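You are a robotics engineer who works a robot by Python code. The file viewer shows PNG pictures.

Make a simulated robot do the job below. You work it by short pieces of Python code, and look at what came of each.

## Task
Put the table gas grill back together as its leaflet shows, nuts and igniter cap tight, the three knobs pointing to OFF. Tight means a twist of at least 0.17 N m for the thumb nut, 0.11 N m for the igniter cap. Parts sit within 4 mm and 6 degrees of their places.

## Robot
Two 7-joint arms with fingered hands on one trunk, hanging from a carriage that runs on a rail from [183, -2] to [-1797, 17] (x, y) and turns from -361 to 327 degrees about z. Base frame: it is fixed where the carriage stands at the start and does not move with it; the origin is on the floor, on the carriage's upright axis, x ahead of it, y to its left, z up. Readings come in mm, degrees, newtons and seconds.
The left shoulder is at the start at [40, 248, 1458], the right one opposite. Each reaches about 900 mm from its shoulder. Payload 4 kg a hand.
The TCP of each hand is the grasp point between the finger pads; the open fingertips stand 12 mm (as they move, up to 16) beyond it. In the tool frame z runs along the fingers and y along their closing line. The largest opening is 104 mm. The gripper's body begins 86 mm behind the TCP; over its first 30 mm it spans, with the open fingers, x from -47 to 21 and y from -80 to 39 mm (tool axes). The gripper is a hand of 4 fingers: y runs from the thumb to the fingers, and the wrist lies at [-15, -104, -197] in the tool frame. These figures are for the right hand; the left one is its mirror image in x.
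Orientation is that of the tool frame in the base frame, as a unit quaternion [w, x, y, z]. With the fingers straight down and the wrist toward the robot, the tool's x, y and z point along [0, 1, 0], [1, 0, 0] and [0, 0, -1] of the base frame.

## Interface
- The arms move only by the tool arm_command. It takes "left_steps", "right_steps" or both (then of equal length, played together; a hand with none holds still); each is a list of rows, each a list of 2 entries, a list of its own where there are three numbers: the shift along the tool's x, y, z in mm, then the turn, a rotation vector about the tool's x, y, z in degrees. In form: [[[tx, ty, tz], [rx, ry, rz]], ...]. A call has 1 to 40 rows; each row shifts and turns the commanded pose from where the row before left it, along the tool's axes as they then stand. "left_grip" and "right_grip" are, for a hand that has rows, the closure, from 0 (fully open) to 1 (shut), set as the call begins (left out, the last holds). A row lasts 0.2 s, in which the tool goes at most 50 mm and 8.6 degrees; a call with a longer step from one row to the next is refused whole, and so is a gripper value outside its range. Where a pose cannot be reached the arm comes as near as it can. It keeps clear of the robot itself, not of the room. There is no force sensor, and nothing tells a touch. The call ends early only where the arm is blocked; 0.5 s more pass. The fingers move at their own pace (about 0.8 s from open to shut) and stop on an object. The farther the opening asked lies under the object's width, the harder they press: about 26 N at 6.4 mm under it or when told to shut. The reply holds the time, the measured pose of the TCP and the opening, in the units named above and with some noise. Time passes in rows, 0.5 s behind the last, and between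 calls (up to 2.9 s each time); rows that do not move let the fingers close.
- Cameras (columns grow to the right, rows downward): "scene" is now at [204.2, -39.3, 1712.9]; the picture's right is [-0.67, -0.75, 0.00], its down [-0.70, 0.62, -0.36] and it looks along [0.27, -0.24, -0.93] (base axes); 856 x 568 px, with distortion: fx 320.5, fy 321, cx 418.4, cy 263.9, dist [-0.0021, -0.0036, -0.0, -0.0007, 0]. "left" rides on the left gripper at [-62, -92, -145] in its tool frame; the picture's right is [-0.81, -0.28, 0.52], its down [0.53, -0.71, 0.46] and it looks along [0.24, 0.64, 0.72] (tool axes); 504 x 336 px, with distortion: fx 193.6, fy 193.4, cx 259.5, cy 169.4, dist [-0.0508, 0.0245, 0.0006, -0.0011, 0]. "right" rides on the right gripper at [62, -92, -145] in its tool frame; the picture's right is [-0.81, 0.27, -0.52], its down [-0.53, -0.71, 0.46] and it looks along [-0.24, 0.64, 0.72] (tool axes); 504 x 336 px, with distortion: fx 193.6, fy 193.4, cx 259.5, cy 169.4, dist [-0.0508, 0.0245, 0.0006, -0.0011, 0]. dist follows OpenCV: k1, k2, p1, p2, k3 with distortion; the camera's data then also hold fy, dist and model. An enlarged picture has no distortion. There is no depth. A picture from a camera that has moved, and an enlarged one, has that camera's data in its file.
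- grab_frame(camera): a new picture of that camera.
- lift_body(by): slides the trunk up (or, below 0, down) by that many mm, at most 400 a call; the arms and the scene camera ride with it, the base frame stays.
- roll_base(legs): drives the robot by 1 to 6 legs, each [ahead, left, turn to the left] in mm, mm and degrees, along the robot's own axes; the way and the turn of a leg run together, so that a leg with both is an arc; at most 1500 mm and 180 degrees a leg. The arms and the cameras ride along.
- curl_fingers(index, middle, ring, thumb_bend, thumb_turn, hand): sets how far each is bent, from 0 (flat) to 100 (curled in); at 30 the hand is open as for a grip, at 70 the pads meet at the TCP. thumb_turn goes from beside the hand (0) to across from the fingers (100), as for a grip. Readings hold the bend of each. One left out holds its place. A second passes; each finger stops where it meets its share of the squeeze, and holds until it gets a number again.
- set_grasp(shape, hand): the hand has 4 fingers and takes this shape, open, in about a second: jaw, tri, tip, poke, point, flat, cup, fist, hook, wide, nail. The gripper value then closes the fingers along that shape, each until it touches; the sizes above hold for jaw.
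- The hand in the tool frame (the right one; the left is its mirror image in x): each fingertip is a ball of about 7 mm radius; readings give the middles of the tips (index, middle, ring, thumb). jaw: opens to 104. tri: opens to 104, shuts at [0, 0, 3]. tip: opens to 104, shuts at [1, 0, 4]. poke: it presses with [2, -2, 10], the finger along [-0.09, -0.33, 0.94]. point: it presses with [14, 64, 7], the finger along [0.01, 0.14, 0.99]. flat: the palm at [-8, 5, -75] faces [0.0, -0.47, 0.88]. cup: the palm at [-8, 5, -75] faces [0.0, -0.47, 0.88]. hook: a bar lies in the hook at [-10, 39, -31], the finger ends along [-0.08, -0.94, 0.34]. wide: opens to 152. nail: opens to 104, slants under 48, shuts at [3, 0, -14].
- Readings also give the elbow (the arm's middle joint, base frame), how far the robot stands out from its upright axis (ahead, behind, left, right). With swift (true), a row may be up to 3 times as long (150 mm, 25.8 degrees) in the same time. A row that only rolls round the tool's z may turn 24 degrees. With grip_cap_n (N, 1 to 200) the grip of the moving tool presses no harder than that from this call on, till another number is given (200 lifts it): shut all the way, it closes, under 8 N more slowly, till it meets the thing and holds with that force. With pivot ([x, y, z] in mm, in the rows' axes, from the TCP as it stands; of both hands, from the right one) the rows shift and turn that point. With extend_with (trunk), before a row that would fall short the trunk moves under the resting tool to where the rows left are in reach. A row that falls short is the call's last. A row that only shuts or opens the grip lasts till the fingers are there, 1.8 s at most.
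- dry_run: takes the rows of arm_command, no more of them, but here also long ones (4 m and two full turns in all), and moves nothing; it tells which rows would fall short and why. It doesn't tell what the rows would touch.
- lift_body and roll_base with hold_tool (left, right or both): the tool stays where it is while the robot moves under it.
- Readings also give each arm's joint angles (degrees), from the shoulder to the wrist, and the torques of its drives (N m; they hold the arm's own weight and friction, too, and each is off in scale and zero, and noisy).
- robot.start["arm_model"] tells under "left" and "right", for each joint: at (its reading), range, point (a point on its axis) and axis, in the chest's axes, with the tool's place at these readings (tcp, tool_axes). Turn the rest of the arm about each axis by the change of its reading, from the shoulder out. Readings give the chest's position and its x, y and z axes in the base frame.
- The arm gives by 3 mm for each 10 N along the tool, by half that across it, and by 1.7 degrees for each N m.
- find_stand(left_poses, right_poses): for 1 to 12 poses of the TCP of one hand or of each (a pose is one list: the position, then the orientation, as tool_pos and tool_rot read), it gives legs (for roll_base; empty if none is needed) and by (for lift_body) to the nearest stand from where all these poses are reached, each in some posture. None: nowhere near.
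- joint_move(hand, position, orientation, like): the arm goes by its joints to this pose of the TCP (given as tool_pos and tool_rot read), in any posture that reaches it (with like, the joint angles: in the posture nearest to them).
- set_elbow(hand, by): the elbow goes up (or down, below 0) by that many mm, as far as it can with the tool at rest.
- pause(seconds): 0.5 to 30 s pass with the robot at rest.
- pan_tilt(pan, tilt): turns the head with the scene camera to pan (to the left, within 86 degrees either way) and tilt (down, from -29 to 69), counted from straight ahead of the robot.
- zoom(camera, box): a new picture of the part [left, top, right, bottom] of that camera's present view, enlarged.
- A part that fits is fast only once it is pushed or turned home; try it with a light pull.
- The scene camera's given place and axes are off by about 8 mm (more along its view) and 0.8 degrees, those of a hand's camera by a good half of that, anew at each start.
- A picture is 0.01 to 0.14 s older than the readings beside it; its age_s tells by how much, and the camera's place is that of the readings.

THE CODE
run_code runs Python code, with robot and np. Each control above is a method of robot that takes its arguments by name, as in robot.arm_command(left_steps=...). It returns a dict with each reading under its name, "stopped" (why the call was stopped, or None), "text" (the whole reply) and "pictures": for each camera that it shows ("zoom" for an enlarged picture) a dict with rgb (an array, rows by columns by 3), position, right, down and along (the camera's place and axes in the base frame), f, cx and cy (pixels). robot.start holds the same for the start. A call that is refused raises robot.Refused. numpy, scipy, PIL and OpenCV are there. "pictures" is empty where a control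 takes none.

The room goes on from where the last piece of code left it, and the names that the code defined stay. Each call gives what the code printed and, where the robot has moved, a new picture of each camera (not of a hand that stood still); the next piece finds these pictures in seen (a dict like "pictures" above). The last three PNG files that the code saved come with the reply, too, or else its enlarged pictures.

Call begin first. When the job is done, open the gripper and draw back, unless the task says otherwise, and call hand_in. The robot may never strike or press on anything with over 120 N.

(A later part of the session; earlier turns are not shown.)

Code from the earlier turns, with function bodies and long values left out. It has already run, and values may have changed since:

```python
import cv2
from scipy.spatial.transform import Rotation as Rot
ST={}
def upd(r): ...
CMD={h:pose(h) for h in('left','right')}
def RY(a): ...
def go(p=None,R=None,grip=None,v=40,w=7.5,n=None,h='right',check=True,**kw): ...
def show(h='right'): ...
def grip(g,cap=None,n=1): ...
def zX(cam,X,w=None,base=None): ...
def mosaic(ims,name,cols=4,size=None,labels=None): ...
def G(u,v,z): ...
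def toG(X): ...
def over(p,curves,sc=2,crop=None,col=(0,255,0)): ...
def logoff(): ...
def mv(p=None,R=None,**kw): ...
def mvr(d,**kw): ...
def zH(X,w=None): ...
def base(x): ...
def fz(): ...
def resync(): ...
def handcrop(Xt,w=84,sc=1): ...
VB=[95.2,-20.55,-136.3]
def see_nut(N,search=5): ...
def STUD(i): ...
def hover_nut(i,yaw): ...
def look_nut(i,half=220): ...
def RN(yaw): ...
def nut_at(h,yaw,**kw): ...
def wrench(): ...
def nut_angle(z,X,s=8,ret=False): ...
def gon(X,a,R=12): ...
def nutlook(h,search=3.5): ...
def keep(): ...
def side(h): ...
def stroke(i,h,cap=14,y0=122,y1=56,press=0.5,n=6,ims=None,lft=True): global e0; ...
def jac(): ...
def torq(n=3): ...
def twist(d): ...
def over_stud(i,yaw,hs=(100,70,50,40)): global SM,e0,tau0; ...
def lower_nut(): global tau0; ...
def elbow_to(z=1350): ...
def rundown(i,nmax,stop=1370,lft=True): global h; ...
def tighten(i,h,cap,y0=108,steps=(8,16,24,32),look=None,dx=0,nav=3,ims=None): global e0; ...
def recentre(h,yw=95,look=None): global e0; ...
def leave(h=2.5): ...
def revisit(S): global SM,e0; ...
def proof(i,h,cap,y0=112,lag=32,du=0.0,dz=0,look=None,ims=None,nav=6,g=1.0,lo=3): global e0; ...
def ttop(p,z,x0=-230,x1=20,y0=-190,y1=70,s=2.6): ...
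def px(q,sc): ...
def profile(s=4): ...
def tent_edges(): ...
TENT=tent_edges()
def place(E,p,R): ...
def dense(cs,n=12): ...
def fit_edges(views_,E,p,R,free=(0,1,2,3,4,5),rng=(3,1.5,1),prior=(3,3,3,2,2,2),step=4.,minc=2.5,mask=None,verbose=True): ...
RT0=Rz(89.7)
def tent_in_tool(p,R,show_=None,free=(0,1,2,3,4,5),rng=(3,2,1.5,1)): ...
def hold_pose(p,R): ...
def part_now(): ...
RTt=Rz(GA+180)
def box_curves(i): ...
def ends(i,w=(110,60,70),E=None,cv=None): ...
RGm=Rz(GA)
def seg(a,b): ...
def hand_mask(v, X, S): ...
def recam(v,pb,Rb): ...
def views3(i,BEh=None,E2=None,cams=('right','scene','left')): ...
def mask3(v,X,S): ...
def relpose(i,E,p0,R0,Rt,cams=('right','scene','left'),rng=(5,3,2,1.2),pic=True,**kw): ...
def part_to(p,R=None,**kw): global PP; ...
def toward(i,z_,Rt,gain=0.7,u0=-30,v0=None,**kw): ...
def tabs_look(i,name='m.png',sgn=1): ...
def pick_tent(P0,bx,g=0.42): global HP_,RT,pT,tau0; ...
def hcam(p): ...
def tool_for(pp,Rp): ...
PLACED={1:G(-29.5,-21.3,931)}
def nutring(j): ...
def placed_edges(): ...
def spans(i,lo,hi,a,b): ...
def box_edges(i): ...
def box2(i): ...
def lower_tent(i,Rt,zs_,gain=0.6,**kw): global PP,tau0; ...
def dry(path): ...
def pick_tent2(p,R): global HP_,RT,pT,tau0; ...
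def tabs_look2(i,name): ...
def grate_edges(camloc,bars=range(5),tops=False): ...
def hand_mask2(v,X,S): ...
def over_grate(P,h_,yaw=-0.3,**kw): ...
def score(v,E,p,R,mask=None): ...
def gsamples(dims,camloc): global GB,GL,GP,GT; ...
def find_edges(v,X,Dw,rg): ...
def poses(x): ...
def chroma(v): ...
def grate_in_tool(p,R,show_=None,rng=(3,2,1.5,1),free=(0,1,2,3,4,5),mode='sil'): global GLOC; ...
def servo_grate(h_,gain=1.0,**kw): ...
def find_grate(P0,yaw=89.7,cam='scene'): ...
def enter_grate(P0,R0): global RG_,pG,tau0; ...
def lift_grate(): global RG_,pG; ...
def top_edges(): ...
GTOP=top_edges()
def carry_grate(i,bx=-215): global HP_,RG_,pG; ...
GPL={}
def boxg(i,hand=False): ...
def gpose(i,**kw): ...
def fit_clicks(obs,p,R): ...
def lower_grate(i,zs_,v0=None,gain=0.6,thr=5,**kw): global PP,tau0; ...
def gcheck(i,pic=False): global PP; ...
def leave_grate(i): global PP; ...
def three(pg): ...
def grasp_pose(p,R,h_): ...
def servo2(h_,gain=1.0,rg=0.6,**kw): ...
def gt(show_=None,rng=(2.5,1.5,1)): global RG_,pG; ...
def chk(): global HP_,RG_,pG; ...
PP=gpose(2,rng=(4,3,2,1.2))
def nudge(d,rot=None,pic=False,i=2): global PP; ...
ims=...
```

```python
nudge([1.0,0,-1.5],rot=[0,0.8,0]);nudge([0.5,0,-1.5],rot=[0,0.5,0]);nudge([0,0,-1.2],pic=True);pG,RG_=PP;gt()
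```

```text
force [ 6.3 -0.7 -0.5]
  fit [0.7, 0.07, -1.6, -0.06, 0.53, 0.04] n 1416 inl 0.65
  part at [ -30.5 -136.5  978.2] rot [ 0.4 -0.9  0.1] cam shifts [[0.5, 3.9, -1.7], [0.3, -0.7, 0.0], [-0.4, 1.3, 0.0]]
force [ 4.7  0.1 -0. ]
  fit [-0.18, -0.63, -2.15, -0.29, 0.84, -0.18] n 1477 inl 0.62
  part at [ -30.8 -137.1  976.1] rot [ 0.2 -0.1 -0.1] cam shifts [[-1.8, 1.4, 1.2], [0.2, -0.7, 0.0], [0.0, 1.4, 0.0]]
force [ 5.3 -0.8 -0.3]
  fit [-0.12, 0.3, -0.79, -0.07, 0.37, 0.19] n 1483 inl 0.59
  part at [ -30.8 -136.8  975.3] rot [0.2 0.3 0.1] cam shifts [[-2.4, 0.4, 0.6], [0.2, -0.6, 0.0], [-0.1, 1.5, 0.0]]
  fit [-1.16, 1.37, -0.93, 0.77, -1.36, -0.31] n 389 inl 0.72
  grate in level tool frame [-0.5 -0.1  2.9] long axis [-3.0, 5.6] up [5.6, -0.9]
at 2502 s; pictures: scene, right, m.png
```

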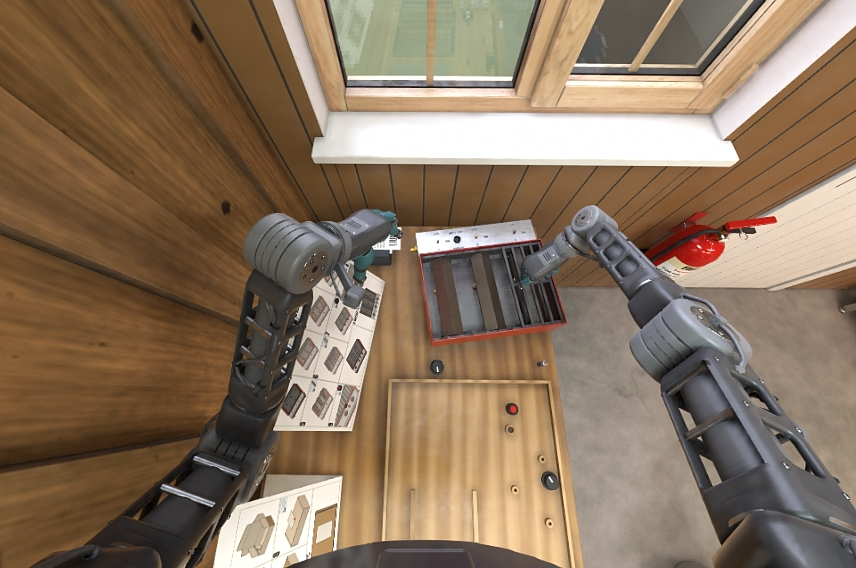

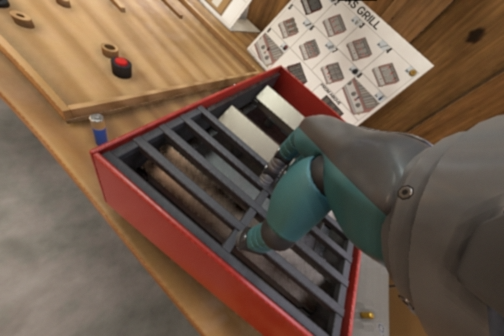

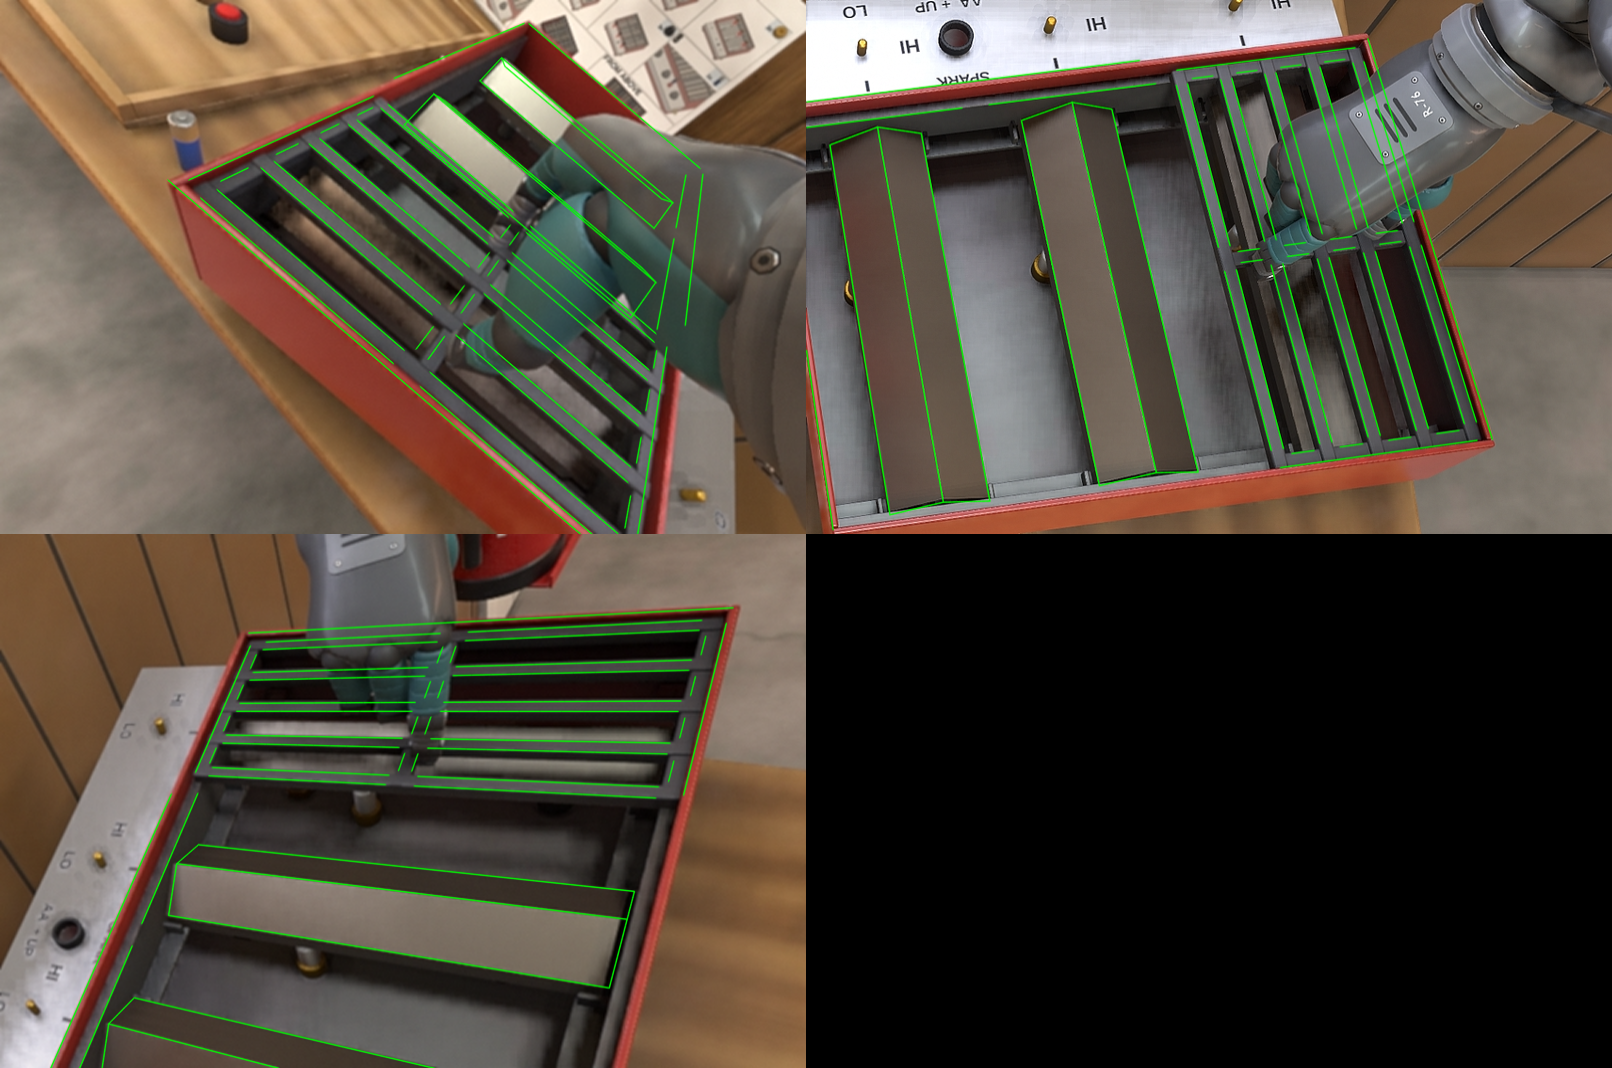

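```python
for k in range(3):
    nudge([0.4,0,-1.0])
    if fz()[2]>3: break
grip(0.37,n=3);print(ST['right_opening'],ST['right_fingertips'],fz());PP=gpose(2,pic=False,rng=(3,2,1.2));pG,RG_=part_now();gt()
ims=[handcrop([0,0,3],150,1.6),cv2.resize(zX('left',PP[0],70)['rgb'],(806,534)),cv2.resize(zX('scene',PP[0],100)['rgb'],(806,534))];gt(ims);mosaic(ims,'m.png',2)
```

```text
force [ 4.9 -1.4 -0.3]
  fit [-0.49, 0.63, -0.28, 0.06, -0.09, 0.23] n 1482 inl 0.59
  part at [ -31.2 -136.1  975. ] rot [0.2 0.2 0.3] cam shifts [[-2.5, 0.1, 0.2], [0.3, -0.8, 0.0], [-0.2, 1.2, 0.0]]
force [ 1.5 -0.3  3.6]
  fit [0.07, -0.09, -0.52, -0.1, 0.16, -0.13] n 1486 inl 0.59
  part at [ -31.2 -136.2  974.5] rot [0.1 0.4 0.2] cam shifts [[-2.8, 0.3, 0.6], [0.3, -0.8, 0.0], [0.1, 1.5, 0.0]]
62.3 [[0.0, 35.2, 3.5], [-9.1, -2.4, -53.4], [-25.0, -5.9, -62.2], [0.2, -41.6, 2.8]] [ 1.1 -1.2  8.3]
  fit [-0.03, 0.04, 0.09, -0.01, -0.02, 0.02] n 1481 inl 0.59
  part at [ -31.2 -136.2  974.6] rot [0.1 0.4 0.2] cam shifts [[-2.3, 0.5, 1.3], [0.2, -0.6, 0.0], [0.1, 1.4, 0.0]]
  fit [-1.17, 0.56, 1.47, 0.21, -1.44, 0.25] n 377 inl 0.79
  grate in level tool frame [ 2.4 -1.8 -0.1] long axis [-3.4, 4.9] up [5.0, 0.8]
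  fit [0.03, -0.34, 0.72, 0.09, -0.36, -0.19] n 387 inl 0.73
  grate in level tool frame [ 2.4 -2.2 -0.8] long axis [-3.3, 5.3] up [5.3, 0.8]
at 2506 s; pictures: scene, right, m.png
```

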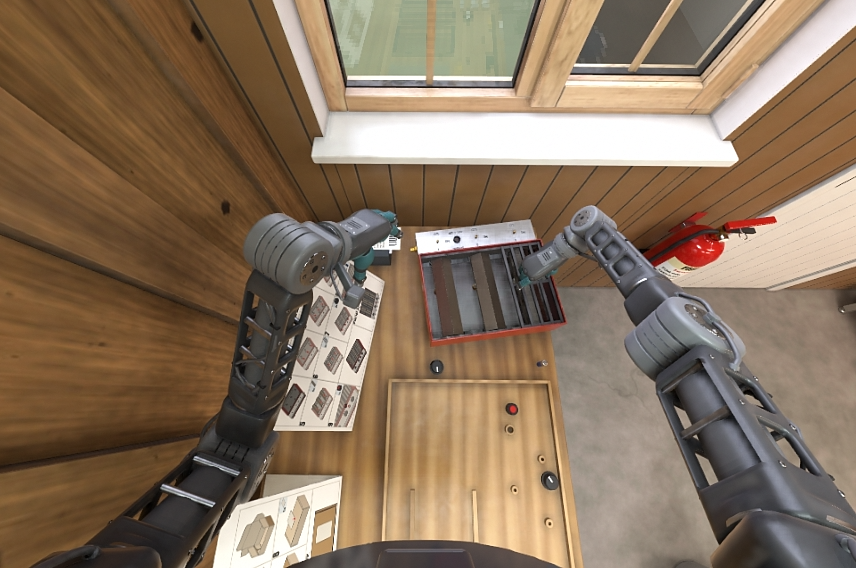

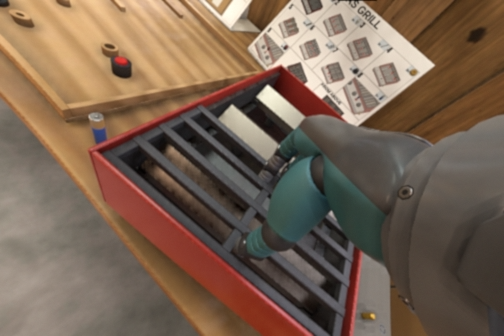

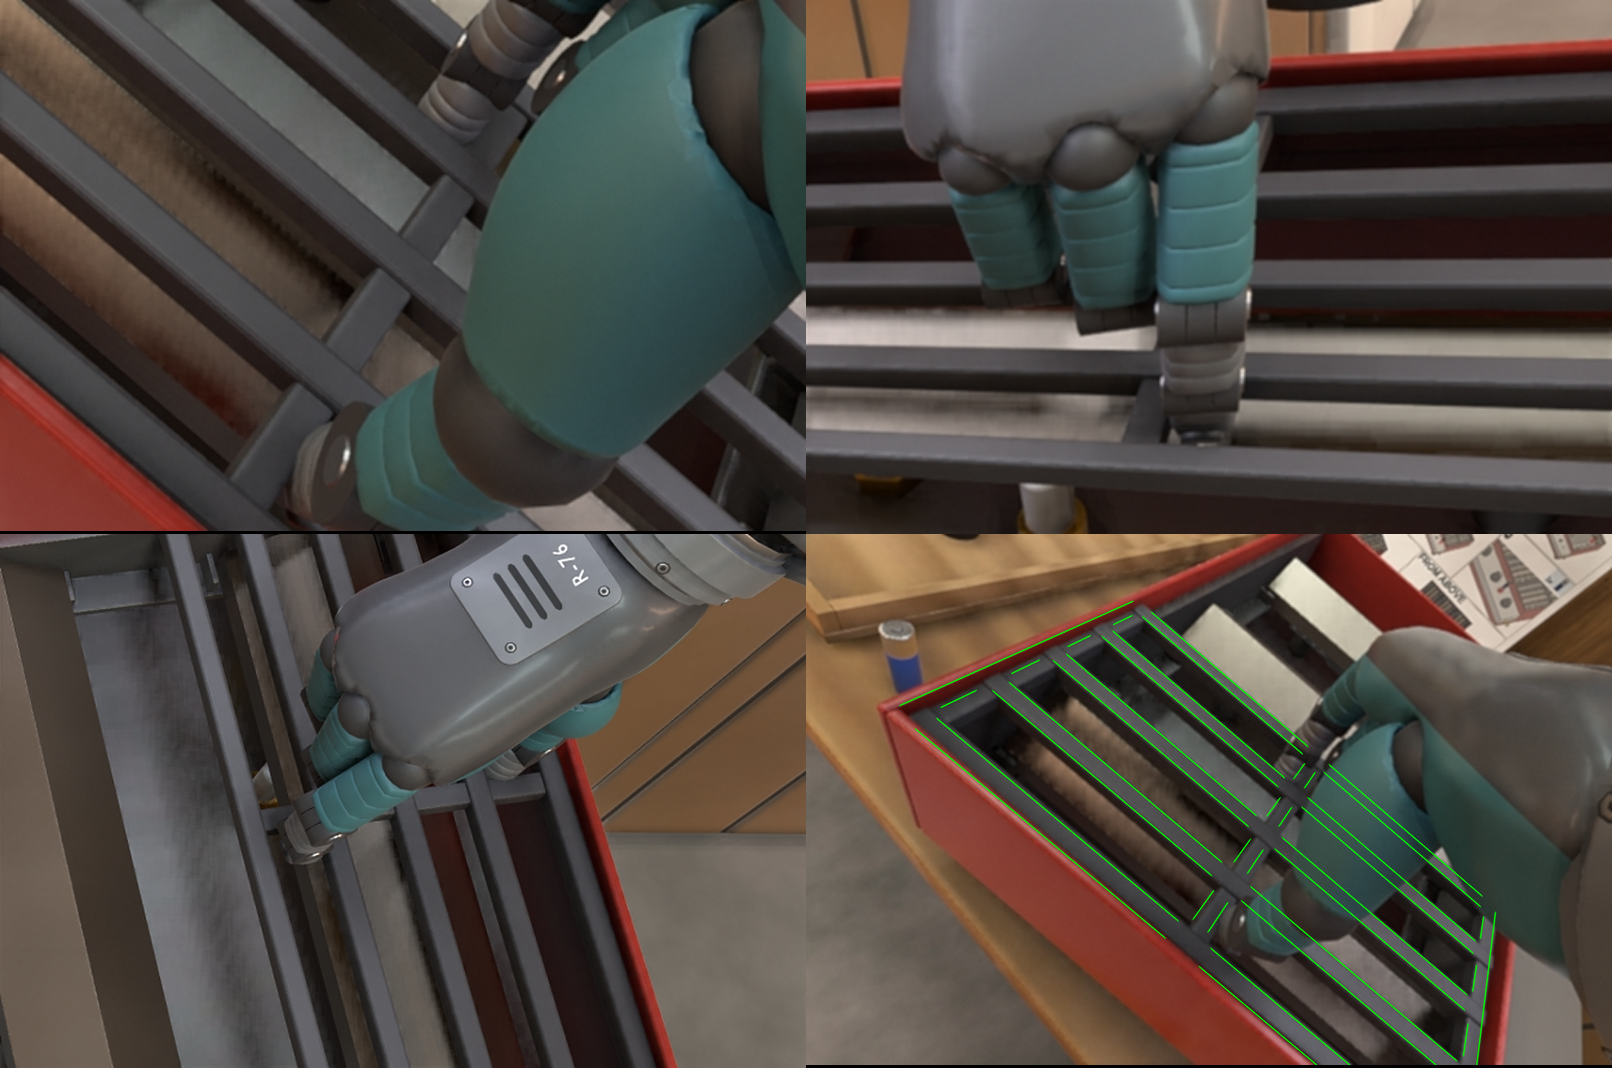

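```python
def gz(i,pic=False):
    global PP
    vs_=views3(i,cams=('scene','left'),BEh=boxg(i,True),E2=boxg(i));p,R=fit_edges(vs_,GTOP,*PP,prior=(9,9,9,2,2,2),rng=(4,3,2,1.2),verbose=False);PP=(p,R)
    rv=np.degrees(Rot.from_matrix(RGm.T@R@RTt.T@RGm).as_rotvec());print('  grate',toG(p),'rot',rv);return toG(p)[2],rv
upd(robot.pause(seconds=0.5));print(ST['right_opening'],ST['right_fingertips'])
z0,_=gz(2)
for k in range(5):
    go(CMD['right'][0]+[0,0,2.2],v=2);logoff();print(k,fz(),ST['right_opening'],ST['right_fingertips'][0],ST['right_fingertips'][3]);z1,rv=gz(2)
    if z1>z0+1.2: print('follows');break
ims=[handcrop([0,0,3],150,1.6),cv2.resize(zX('left',PP[0],70)['rgb'],(806,534)),cv2.resize(zX('scene',PP[0],100)['rgb'],(806,534))];mosaic(ims,'m.png',2)
```

```text
62.6 [[0.1, 34.9, 5.3], [-8.7, -2.2, -49.6], [-25.0, -7.3, -58.2], [-0.8, -41.2, 2.8]]
  grate [ -31.5 -135.5  975.7] rot [0.3 0.5 0.1]
0 [ 0.  -0.7  6.6] 63.6 [0.1, 34.9, 5.3] [-0.8, -41.2, 2.8]
  grate [ -31.3 -135.6  975.3] rot [0.2 0.6 0.1]
1 [ 1.3 -0.4  6.2] 64.2 [0.1, 34.9, 5.3] [-1.4, -41.5, 3.5]
  grate [ -31.4 -135.4  975.6] rot [0.3 0.4 0.1]
2 [ 0.2 -1.2  8.1] 64.2 [0.1, 34.9, 5.3] [-1.4, -41.5, 3.5]
  grate [ -30.7 -135.4  975.4] rot [0.2 0.4 0.1]
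3 [ 1.1 -0.4  8.3] 66.2 [-1.0, 36.3, 4.5] [-0.2, -41.3, 2.8]
  grate [ -30.7 -135.3  975.7] rot [0.2 0.4 0.1]
4 [ 0.6 -0.1  7.2] 68.5 [0.2, 40.1, 4.6] [0.1, -40.4, 2.9]
  grate [ -30.2 -135.3  975.6] rot [0.2 0.4 0.1]
at 2510 s; pictures: scene, right, m.png
```

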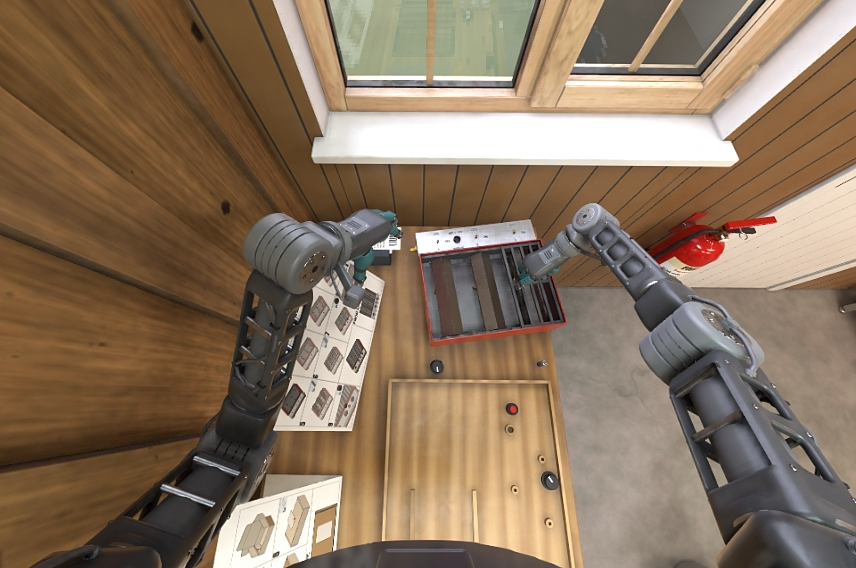

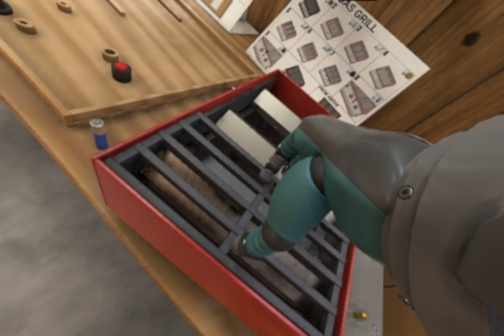

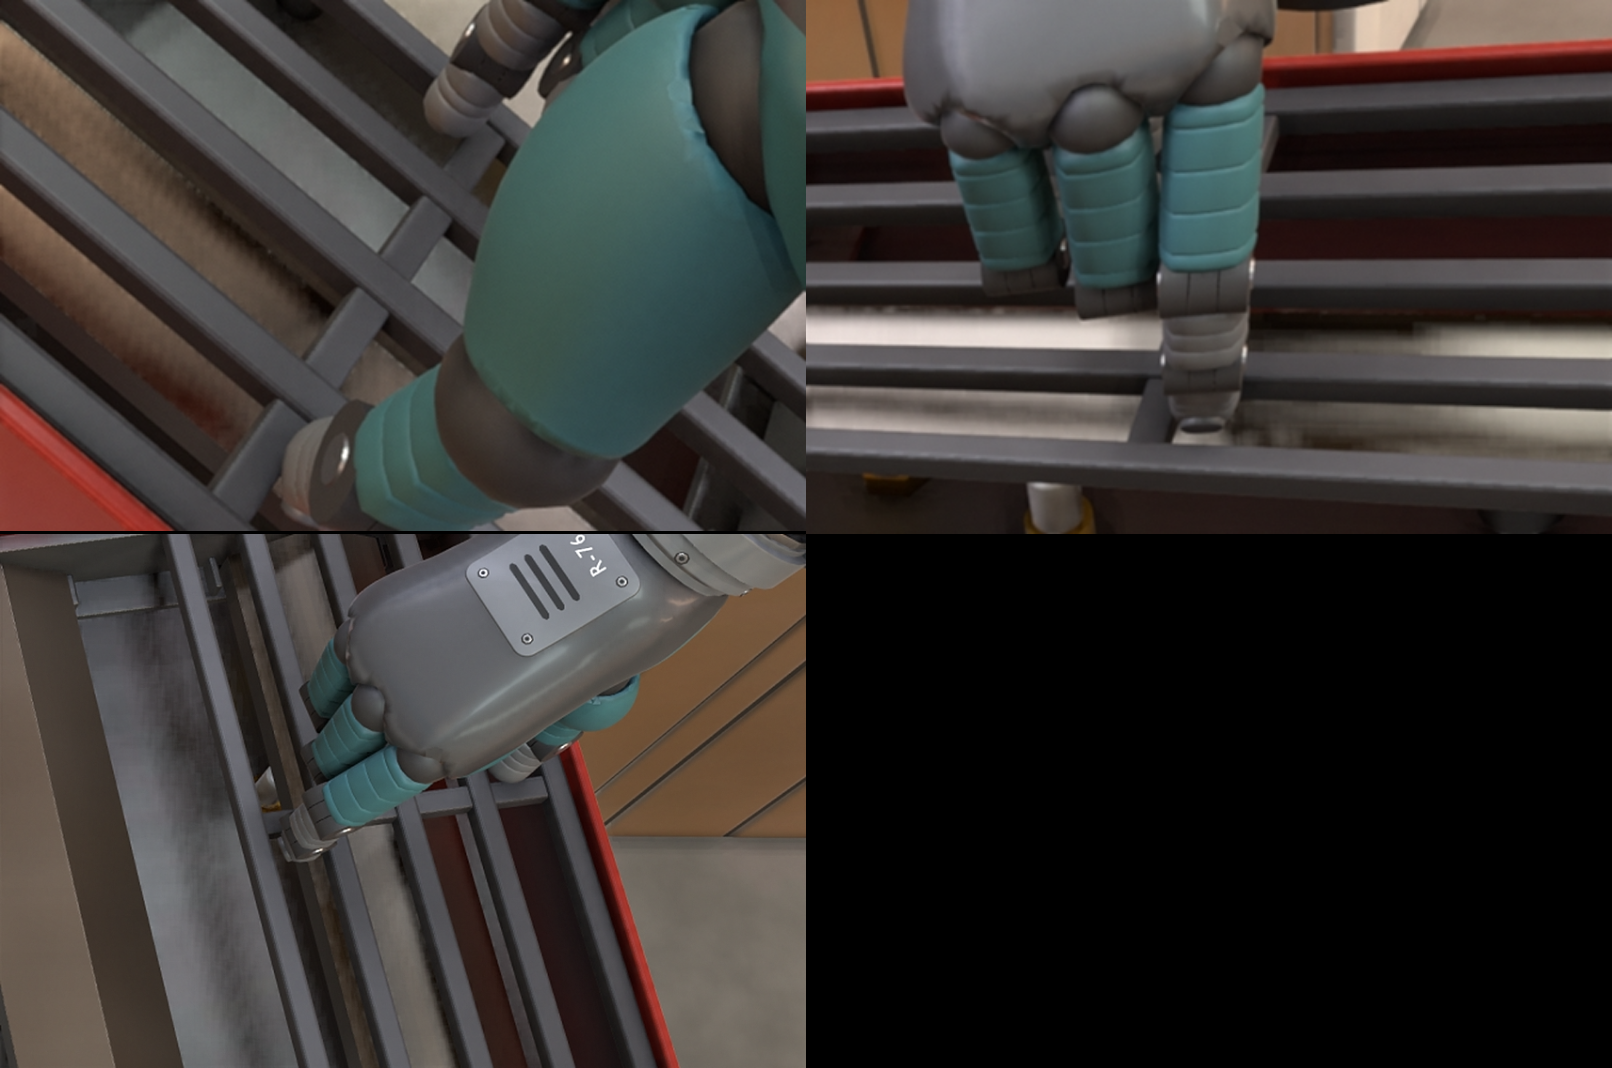

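```python
for d in(3,5,10):
    go(CMD['right'][0]+[0,0,d],v=3);logoff();z1,rv=gz(2)
    assert z1<z0+1.2
resync();mv(np.r_[CMD['right'][0][:2],1060],v=20);mv([170,-300,1080],RY(60),w=5);mv([120,-330,1080],RY(10),w=5);gz(2);GPL[2]=PP[0].copy()
vs_=views3(2,cams=('scene','left'),BEh=boxg(2,True),E2=boxg(2))
p_,R_=fit_edges(vs_,TENT,PLACED[2],RGm,prior=(5,5,5,2,2,2),rng=(3,2,1.2));print(toG(p_),np.degrees(Rot.from_matrix(RGm.T@R_).as_rotvec()))
a=zX('scene',G(-30,-100,960),143);b=zX('left',G(-30,-120,960),140)
mosaic([cv2.resize(a['rgb'],(806,534)),cv2.resize(b['rgb'],(806,534))]+[cv2.resize(over(vv,dense(place(TENT,PLACED[2],RGm)),1.6),(806,534)) for vv in vs_],'m.png',2)
```

```text
grate [ -30.7 -135.3  975.6] rot [0.2 0.3 0.1]
  grate [ -30.7 -135.5  975.2] rot [0.2 0.4 0.1]
  grate [ -30.8 -135.4  975.6] rot [0.1 0.2 0.2]
  grate [ -30.6 -135.3  975.7] rot [0.1 0.4 0.2]
  fit [1.19, -2.64, -5.05, 0.52, -2.87, 1.26] n 321 inl 0.53
[ -28.5 -139.4  925.9] [ 0.1 -2.9  1.3]
at 2519 s; pictures: scene, right, m.png
```

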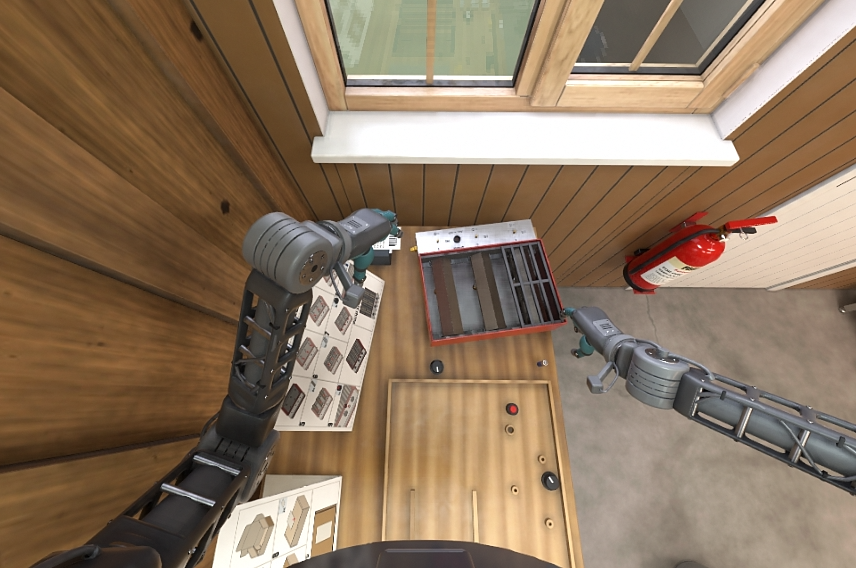

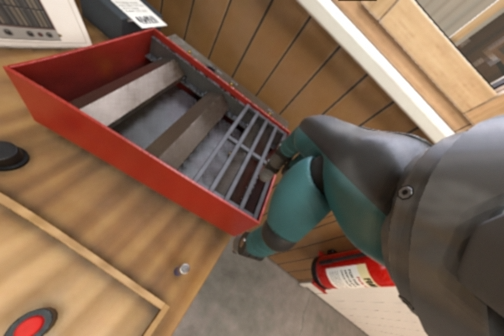

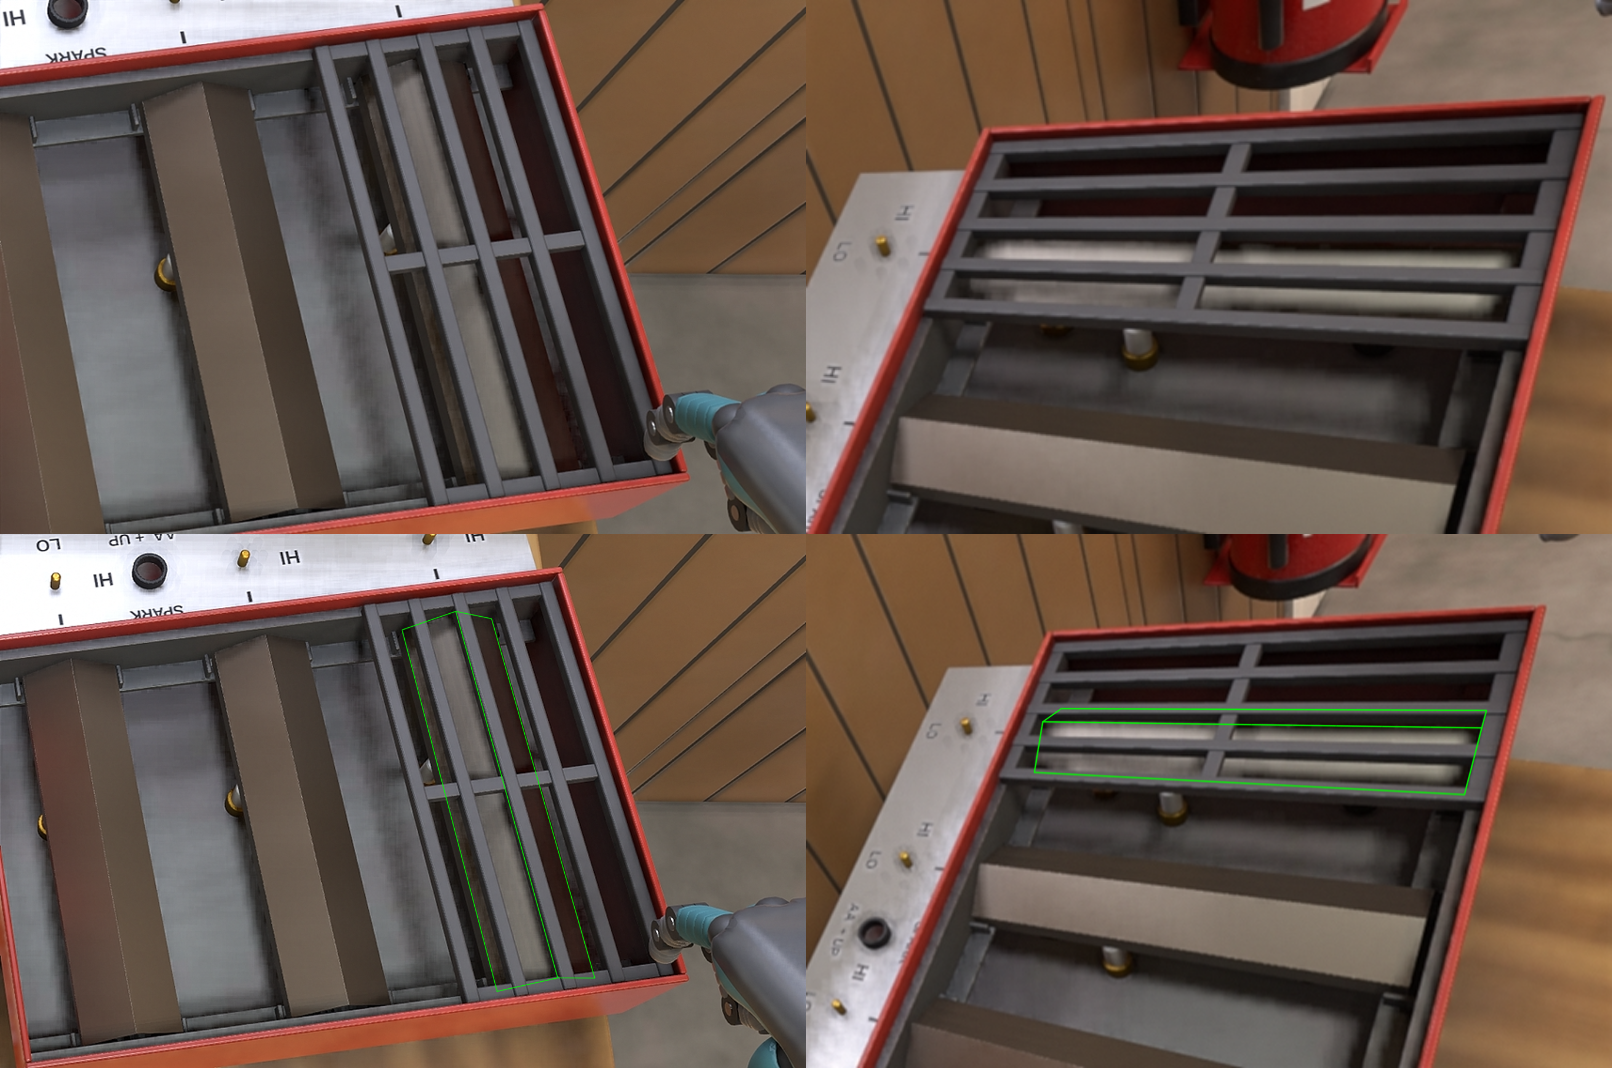

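```python
grip(0.35,cap=200,n=2);elbow_to(1380);base(-800);show()
P0,R0=find_grate(np.array([-428,-52,882.]),89.6)
enter_grate(P0,R0)
```

```text
elbow [-289.1, -498.0, 1379.7] None
base [-804.     8.2 1560.1] hd -0.38 [525.0, 140.0, 348.0, 580.0]
t 2524.8 pos [-460.2 -329.5 1080. ] yaw 9.6 err [0. 0. 0.] [0.0, 0.0, 0.0] open 70.5 q [-38.8, 50.2, 0.7, 124.8, 23.8, -42.0, 24.3] elb [-871.4, -489.4, 1379.9]
  fit [1.17, -0.14, 0.0, 0.0, 0.0, -0.41] n 552 inl 0.97
scene [-426.8  -52.1  882. ] 89.1857978040751
  ! tracking error [ 2.1  2.7 -2.2] at [-427.   -51.8  960.2]
  fit [-0.01, 0.02, 0.01, -0.01, 0.0, -0.01] n 390 inl 0.99
  grate in level tool frame [ 0.1  2.3 32. ] long axis [0.4, 0.7] up [0.7, -0.5]
  fit [0.04, 0.29, 0.39, -0.05, 0.31, 0.1] n 378 inl 1.00
  grate in level tool frame [ 0.1 -0.1 18.7] long axis [-0.1, 0.8] up [0.8, -0.2]
  fit [-0.57, 0.41, 0.02, -0.03, -0.07, 0.07] n 375 inl 1.00
  grate in level tool frame [ 0.2 -0.4 14.2] long axis [-0.1, 0.8] up [0.8, -0.1]
13 [-2.7 -1.8  4.8]
  fit [0.02, -0.75, 0.06, 0.03, -0.11, 0.08] n 373 inl 0.99
  grate in level tool frame [-0.5 -0.2 11.5] long axis [-0.1, 0.7] up [0.7, -0.2]
10 [-2.6 -1.4  3.9]
  fit [0.37, -0.19, 0.05, -0.01, -0.12, 0.03] n 371 inl 1.00
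  grate in level tool frame [-0.5  0.2  8.1] long axis [-0.1, 0.7] up [0.7, -0.2]
7 [-1.9 -1.1  2. ]
  fit [0.22, -0.04, -0.31, -0.02, -0.17, -0.02] n 367 inl 1.00
  grate in level tool frame [-0.4  0.3  5.5] long axis [-0.1, 0.8] up [0.8, -0.2]
4 [-2.5 -0.9  2.5]
  fit [0.05, -0.0, 0.26, 0.04, 0.0, 0.05] n 362 inl 1.00
  grate in level tool frame [-0.6  0.3  2.1] long axis [-0.2, 0.7] up [0.7, -0.2]
2 [-2.8 -0.5  1.7]
  fit [-0.01, 0.8, -0.12, 0.0, -0.16, -0.27] n 363 inl 1.00
  grate in level tool frame [0.3 0.4 0.5] long axis [0.2, 0.7] up [0.7, -0.5]
0 [-4.7 -1.5  4.5]
  fit [0.04, -0.61, -0.28, -0.04, 0.08, -0.14] n 357 inl 1.00
  grate in level tool frame [-0.8  0.1 -1.4] long axis [0.3, 0.8] up [0.8, -0.4]
[[-0.2, 40.9, 4.8], [-9.0, -3.1, -47.3], [-24.4, -7.0, -54.4], [0.1, -42.1, 3.7]]
at 2538 s; pictures: scene, right, left, m.png
```

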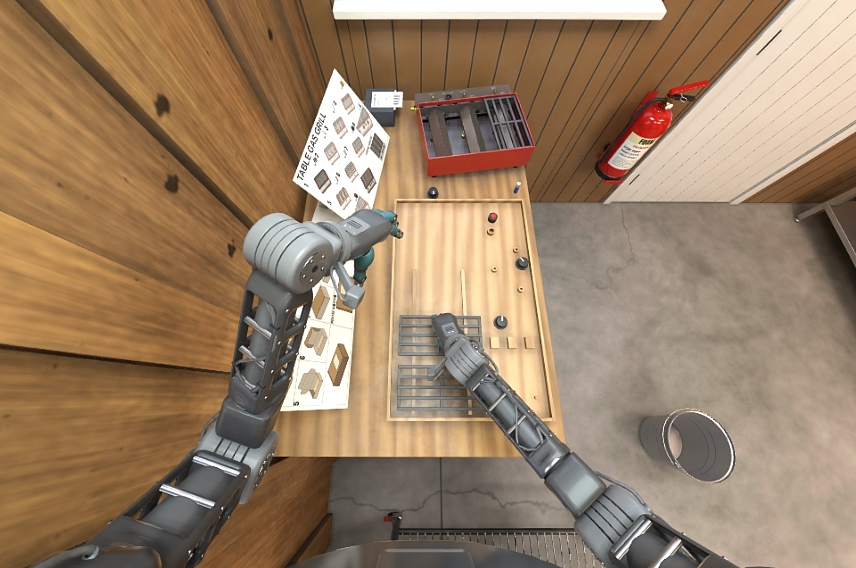

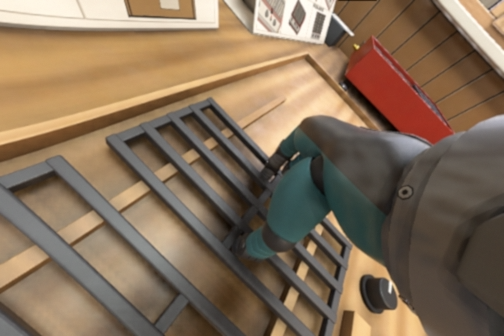

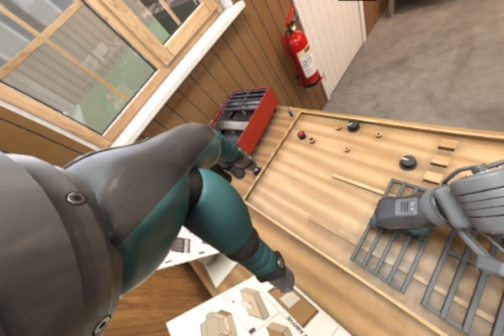

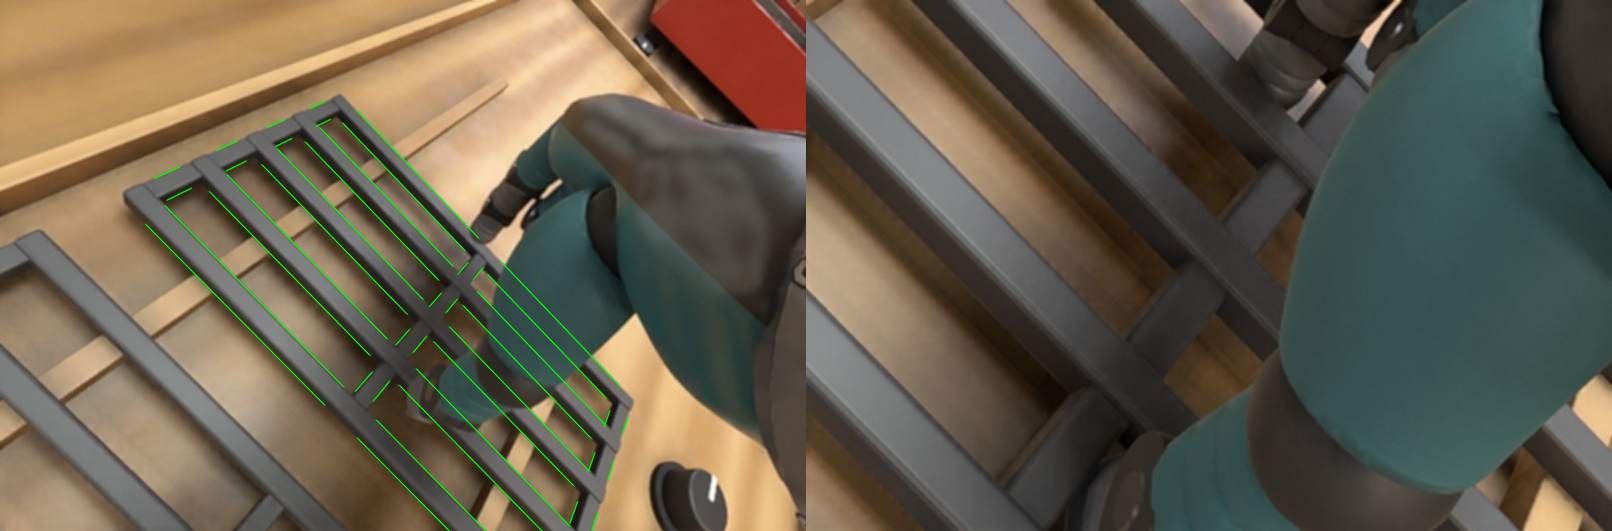

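```python
mvr([0,0,-0.6],v=2);lift_grate()
```

```text
55.1 [[-1.0, 32.6, 3.5], [-9.0, -3.4, -51.5], [-25.1, -7.4, -59.9], [1.3, -39.3, 3.1]] [-2.2 -1.1  3.3]
  fit [0.19, 0.3, 0.61, 0.06, -0.03, 0.23] n 359 inl 1.00
  grate in level tool frame [-0.4  0.2 -2.5] long axis [0.1, 0.7] up [0.7, -0.5]
[-0.2  0.1 -7.4]
  fit [0.31, -0.97, -0.29, -0.18, -0.34, 0.22] n 358 inl 1.00
  grate in level tool frame [-1.3  0.7 -2. ] long axis [-0.1, 0.9] up [0.9, -0.9]
[ 1.   0.2 -9.3]
  fit [0.46, -0.42, 0.09, -1.02, -0.12, 1.57] n 356 inl 1.00
  grate in level tool frame [-1.6  0.8 -2.1] long axis [-1.6, 1.9] up [1.9, -1.1]
[-1.3 -1.  -5.3]
  fit [0.13, 0.08, 0.29, -1.5, -0.37, 0.63] n 356 inl 0.99
  grate in level tool frame [-1.5  0.9 -1.9] long axis [-2.2, 3.4] up [3.4, -1.5]
[-0.3 -0.3 -6.8]
  fit [-0.13, 0.05, 0.33, 0.67, 0.21, -0.43] n 355 inl 1.00
  grate in level tool frame [-1.3  1.  -1.9] long axis [-1.8, 2.7] up [2.7, -1.3]
[-0.1 -0.  -6.4]
  fit [-0.07, 0.1, 0.5, -0.21, -0.03, -0.03] n 354 inl 1.00
  grate in level tool frame [-1.2  0.9 -1.9] long axis [-1.8, 3.0] up [2.9, -1.3]
  fit [-0.09, 1.1, 0.32, 0.5, -0.02, -1.64] n 359 inl 0.99
  grate in level tool frame [-0.3  0.7 -1.8] long axis [-0.1, 2.5] up [2.5, -1.3]
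  fit [0.23, -0.48, 0.43, -0.32, -0.02, 1.22] n 356 inl 1.00
  grate in level tool frame [-0.9  0.9 -1.9] long axis [-1.3, 2.8] up [2.8, -1.3]
[-423.4  -51.9  900.8] 51.5 [[-0.6, 32.9, 4.0], [-8.0, -1.9, -58.7], [-24.7, -5.0, -65.7], [-1.4, -39.7, 2.8]]
at 2551 s; pictures: scene, right, m.png
```

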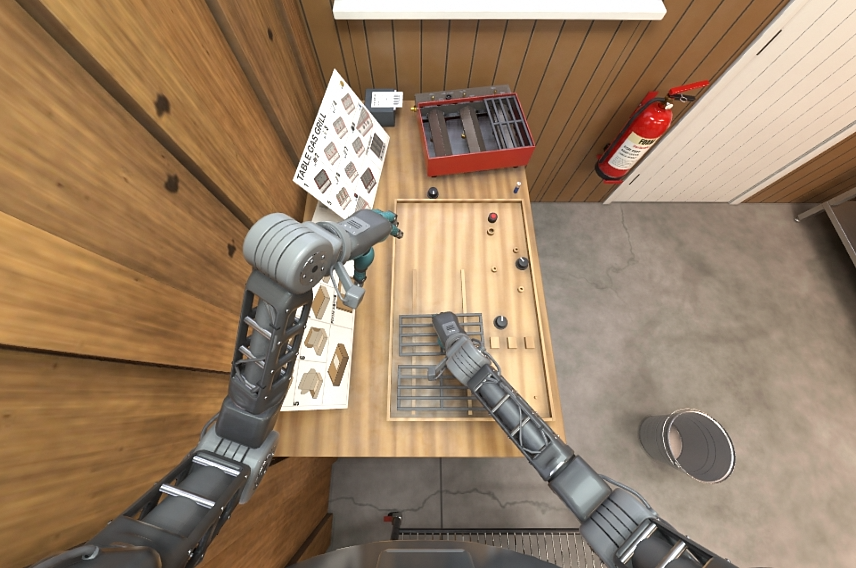

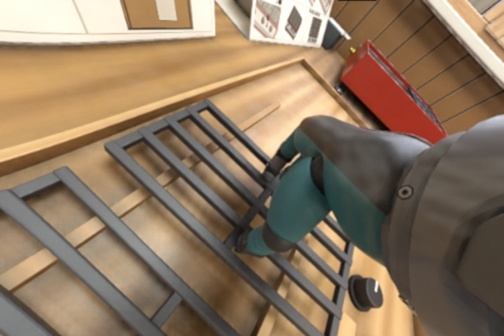

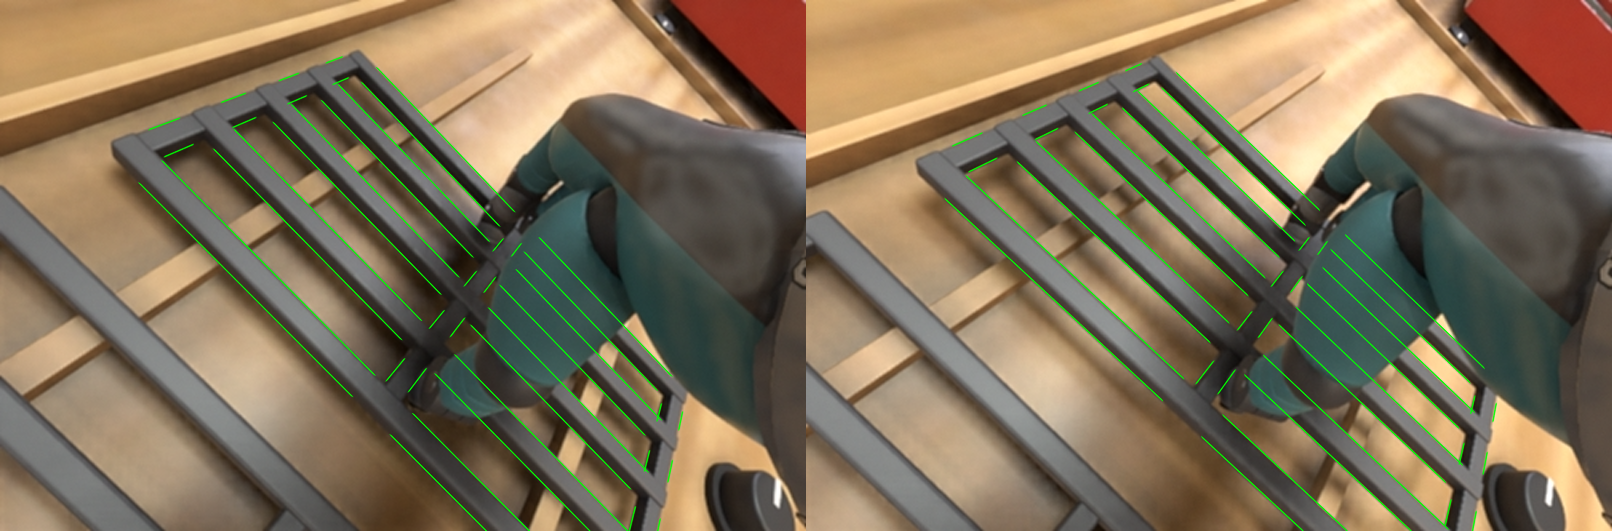

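```python
HP_=hold_pose(pG,RG_)
mv(*tool_for(pG+[0,0,50],RG_),v=10);mv(*tool_for(np.r_[pG[:2],1040],RT0),v=15,w=2)
xr=ST['chest position'][0]+420
mv(*tool_for(np.array([xr,-200,1040.]),RT0),v=15);chk();mv(*tool_for(np.array([xr,-200,1040.]),RTt),w=3.5);chk();show()
```

```text
fit [0.13, 1.03, -0.41, -1.48, -0.22, 0.46] n 378 inl 0.88
  grate in level tool frame [ 0.1  1.  -1.4] long axis [-1.8, 4.3] up [4.2, -1.6]
  fit [0.35, -0.07, -0.66, -0.29, 0.53, 0.16] n 383 inl 0.73
  grate in level tool frame [-0.3  1.  -0.8] long axis [-1.9, 3.7] up [3.7, -1.4]
t 2562.2 pos [-382.  -201.6 1038.1] yaw 113.6 err [ 0.8 -0.5 -0.5] [0.03, -0.01, -0.04] open 51.0 q [29.3, 39.3, -50.9, 79.8, 86.3, -79.3, -91.2] elb [-616.2, -429.1, 1335.6]
at 2562 s; pictures: scene, right, 8093_zoom.png, 8097_zoom.png
```

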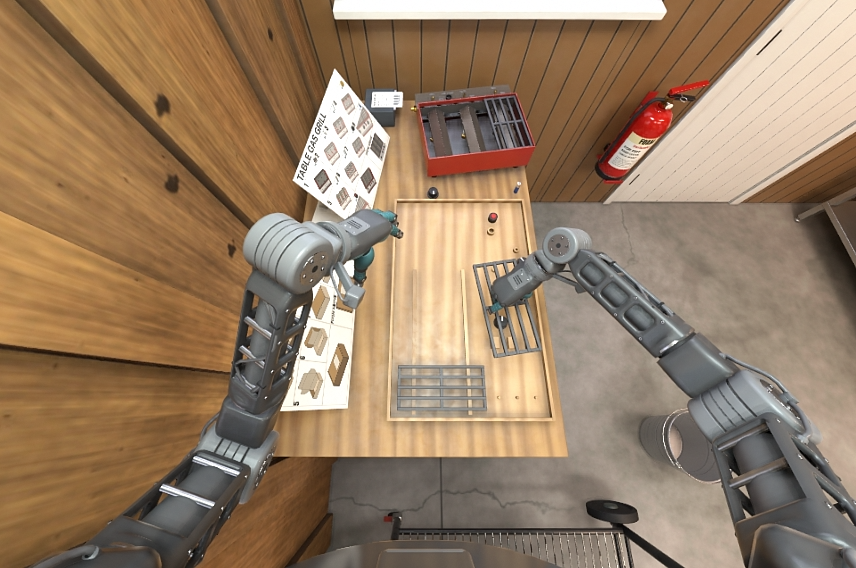

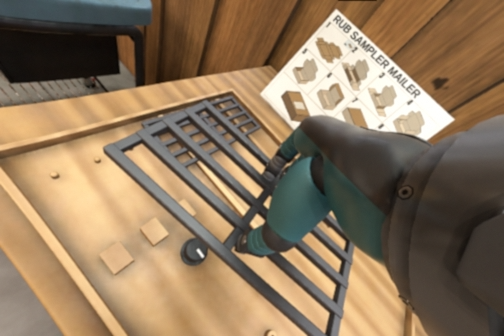

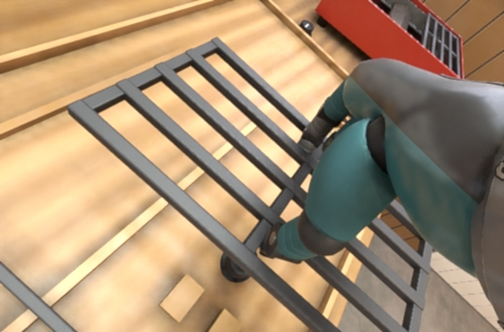

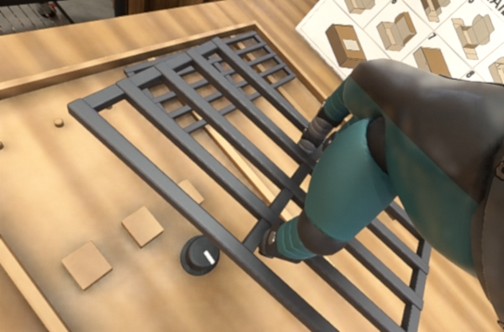

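```python
base(-205);chk()
print(dry([tool_for(G(-30.3,VB[0],1030),RTt),tool_for(G(-30.3,VB[0],974),RTt)]))
mv(*tool_for(G(-30.3,VB[0],1025),RTt),v=15);mv(*tool_for(G(-30.3,VB[0],1000),RTt),v=8);chk();show()
PP=(pG,RG_);PP=gpose(0,rng=(4,3,2,1.2))
```

```text
base [-206.6    1.8 1560. ] hd -0.33 [547.0, 94.0, 349.0, 517.0]
  fit [0.2, -0.26, 0.32, 0.09, -0.04, 0.05] n 383 inl 0.87
  grate in level tool frame [-0.5  0.7 -1.1] long axis [-2.0, 3.8] up [3.7, -1.5]
every row is in reach
right fingertips at the last pose, as now bent (base frame): [[236.0, -41.0, 968.0], [261.0, -68.0, 1030.0], [277.0, -64.0, 1035.0], [264.0, -106.0, 969.0]]
  fit [-0.39, 0.16, -0.38, 0.15, -0.1, -0.07] n 383 inl 0.80
  grate in level tool frame [-0.1  0.9 -0.7] long axis [-1.9, 3.9] up [3.8, -1.6]
t 2569.3 pos [248.7 -71.5 997.8] yaw 113.6 err [ 1.6 -0.9 -1.2] [-0.19, 0.01, 0.18] open 51.0 q [35.5, 17.9, -55.9, 61.0, 78.4, -74.7, -89.0] elb [30.3, -321.0, 1314.4]
  fit [0.44, -1.19, 1.39, -0.15, 0.57, 0.45] n 1162 inl 0.59
  part at [ -28.9   92.8 1000.4] rot [-0.1  0.5  0.6] cam shifts [[3.4, 1.8, 6.4], [-0.4, -1.3, 0.0], [-1.0, 0.3, 0.0]]
at 2569 s; pictures: scene, right, left, m.png
```

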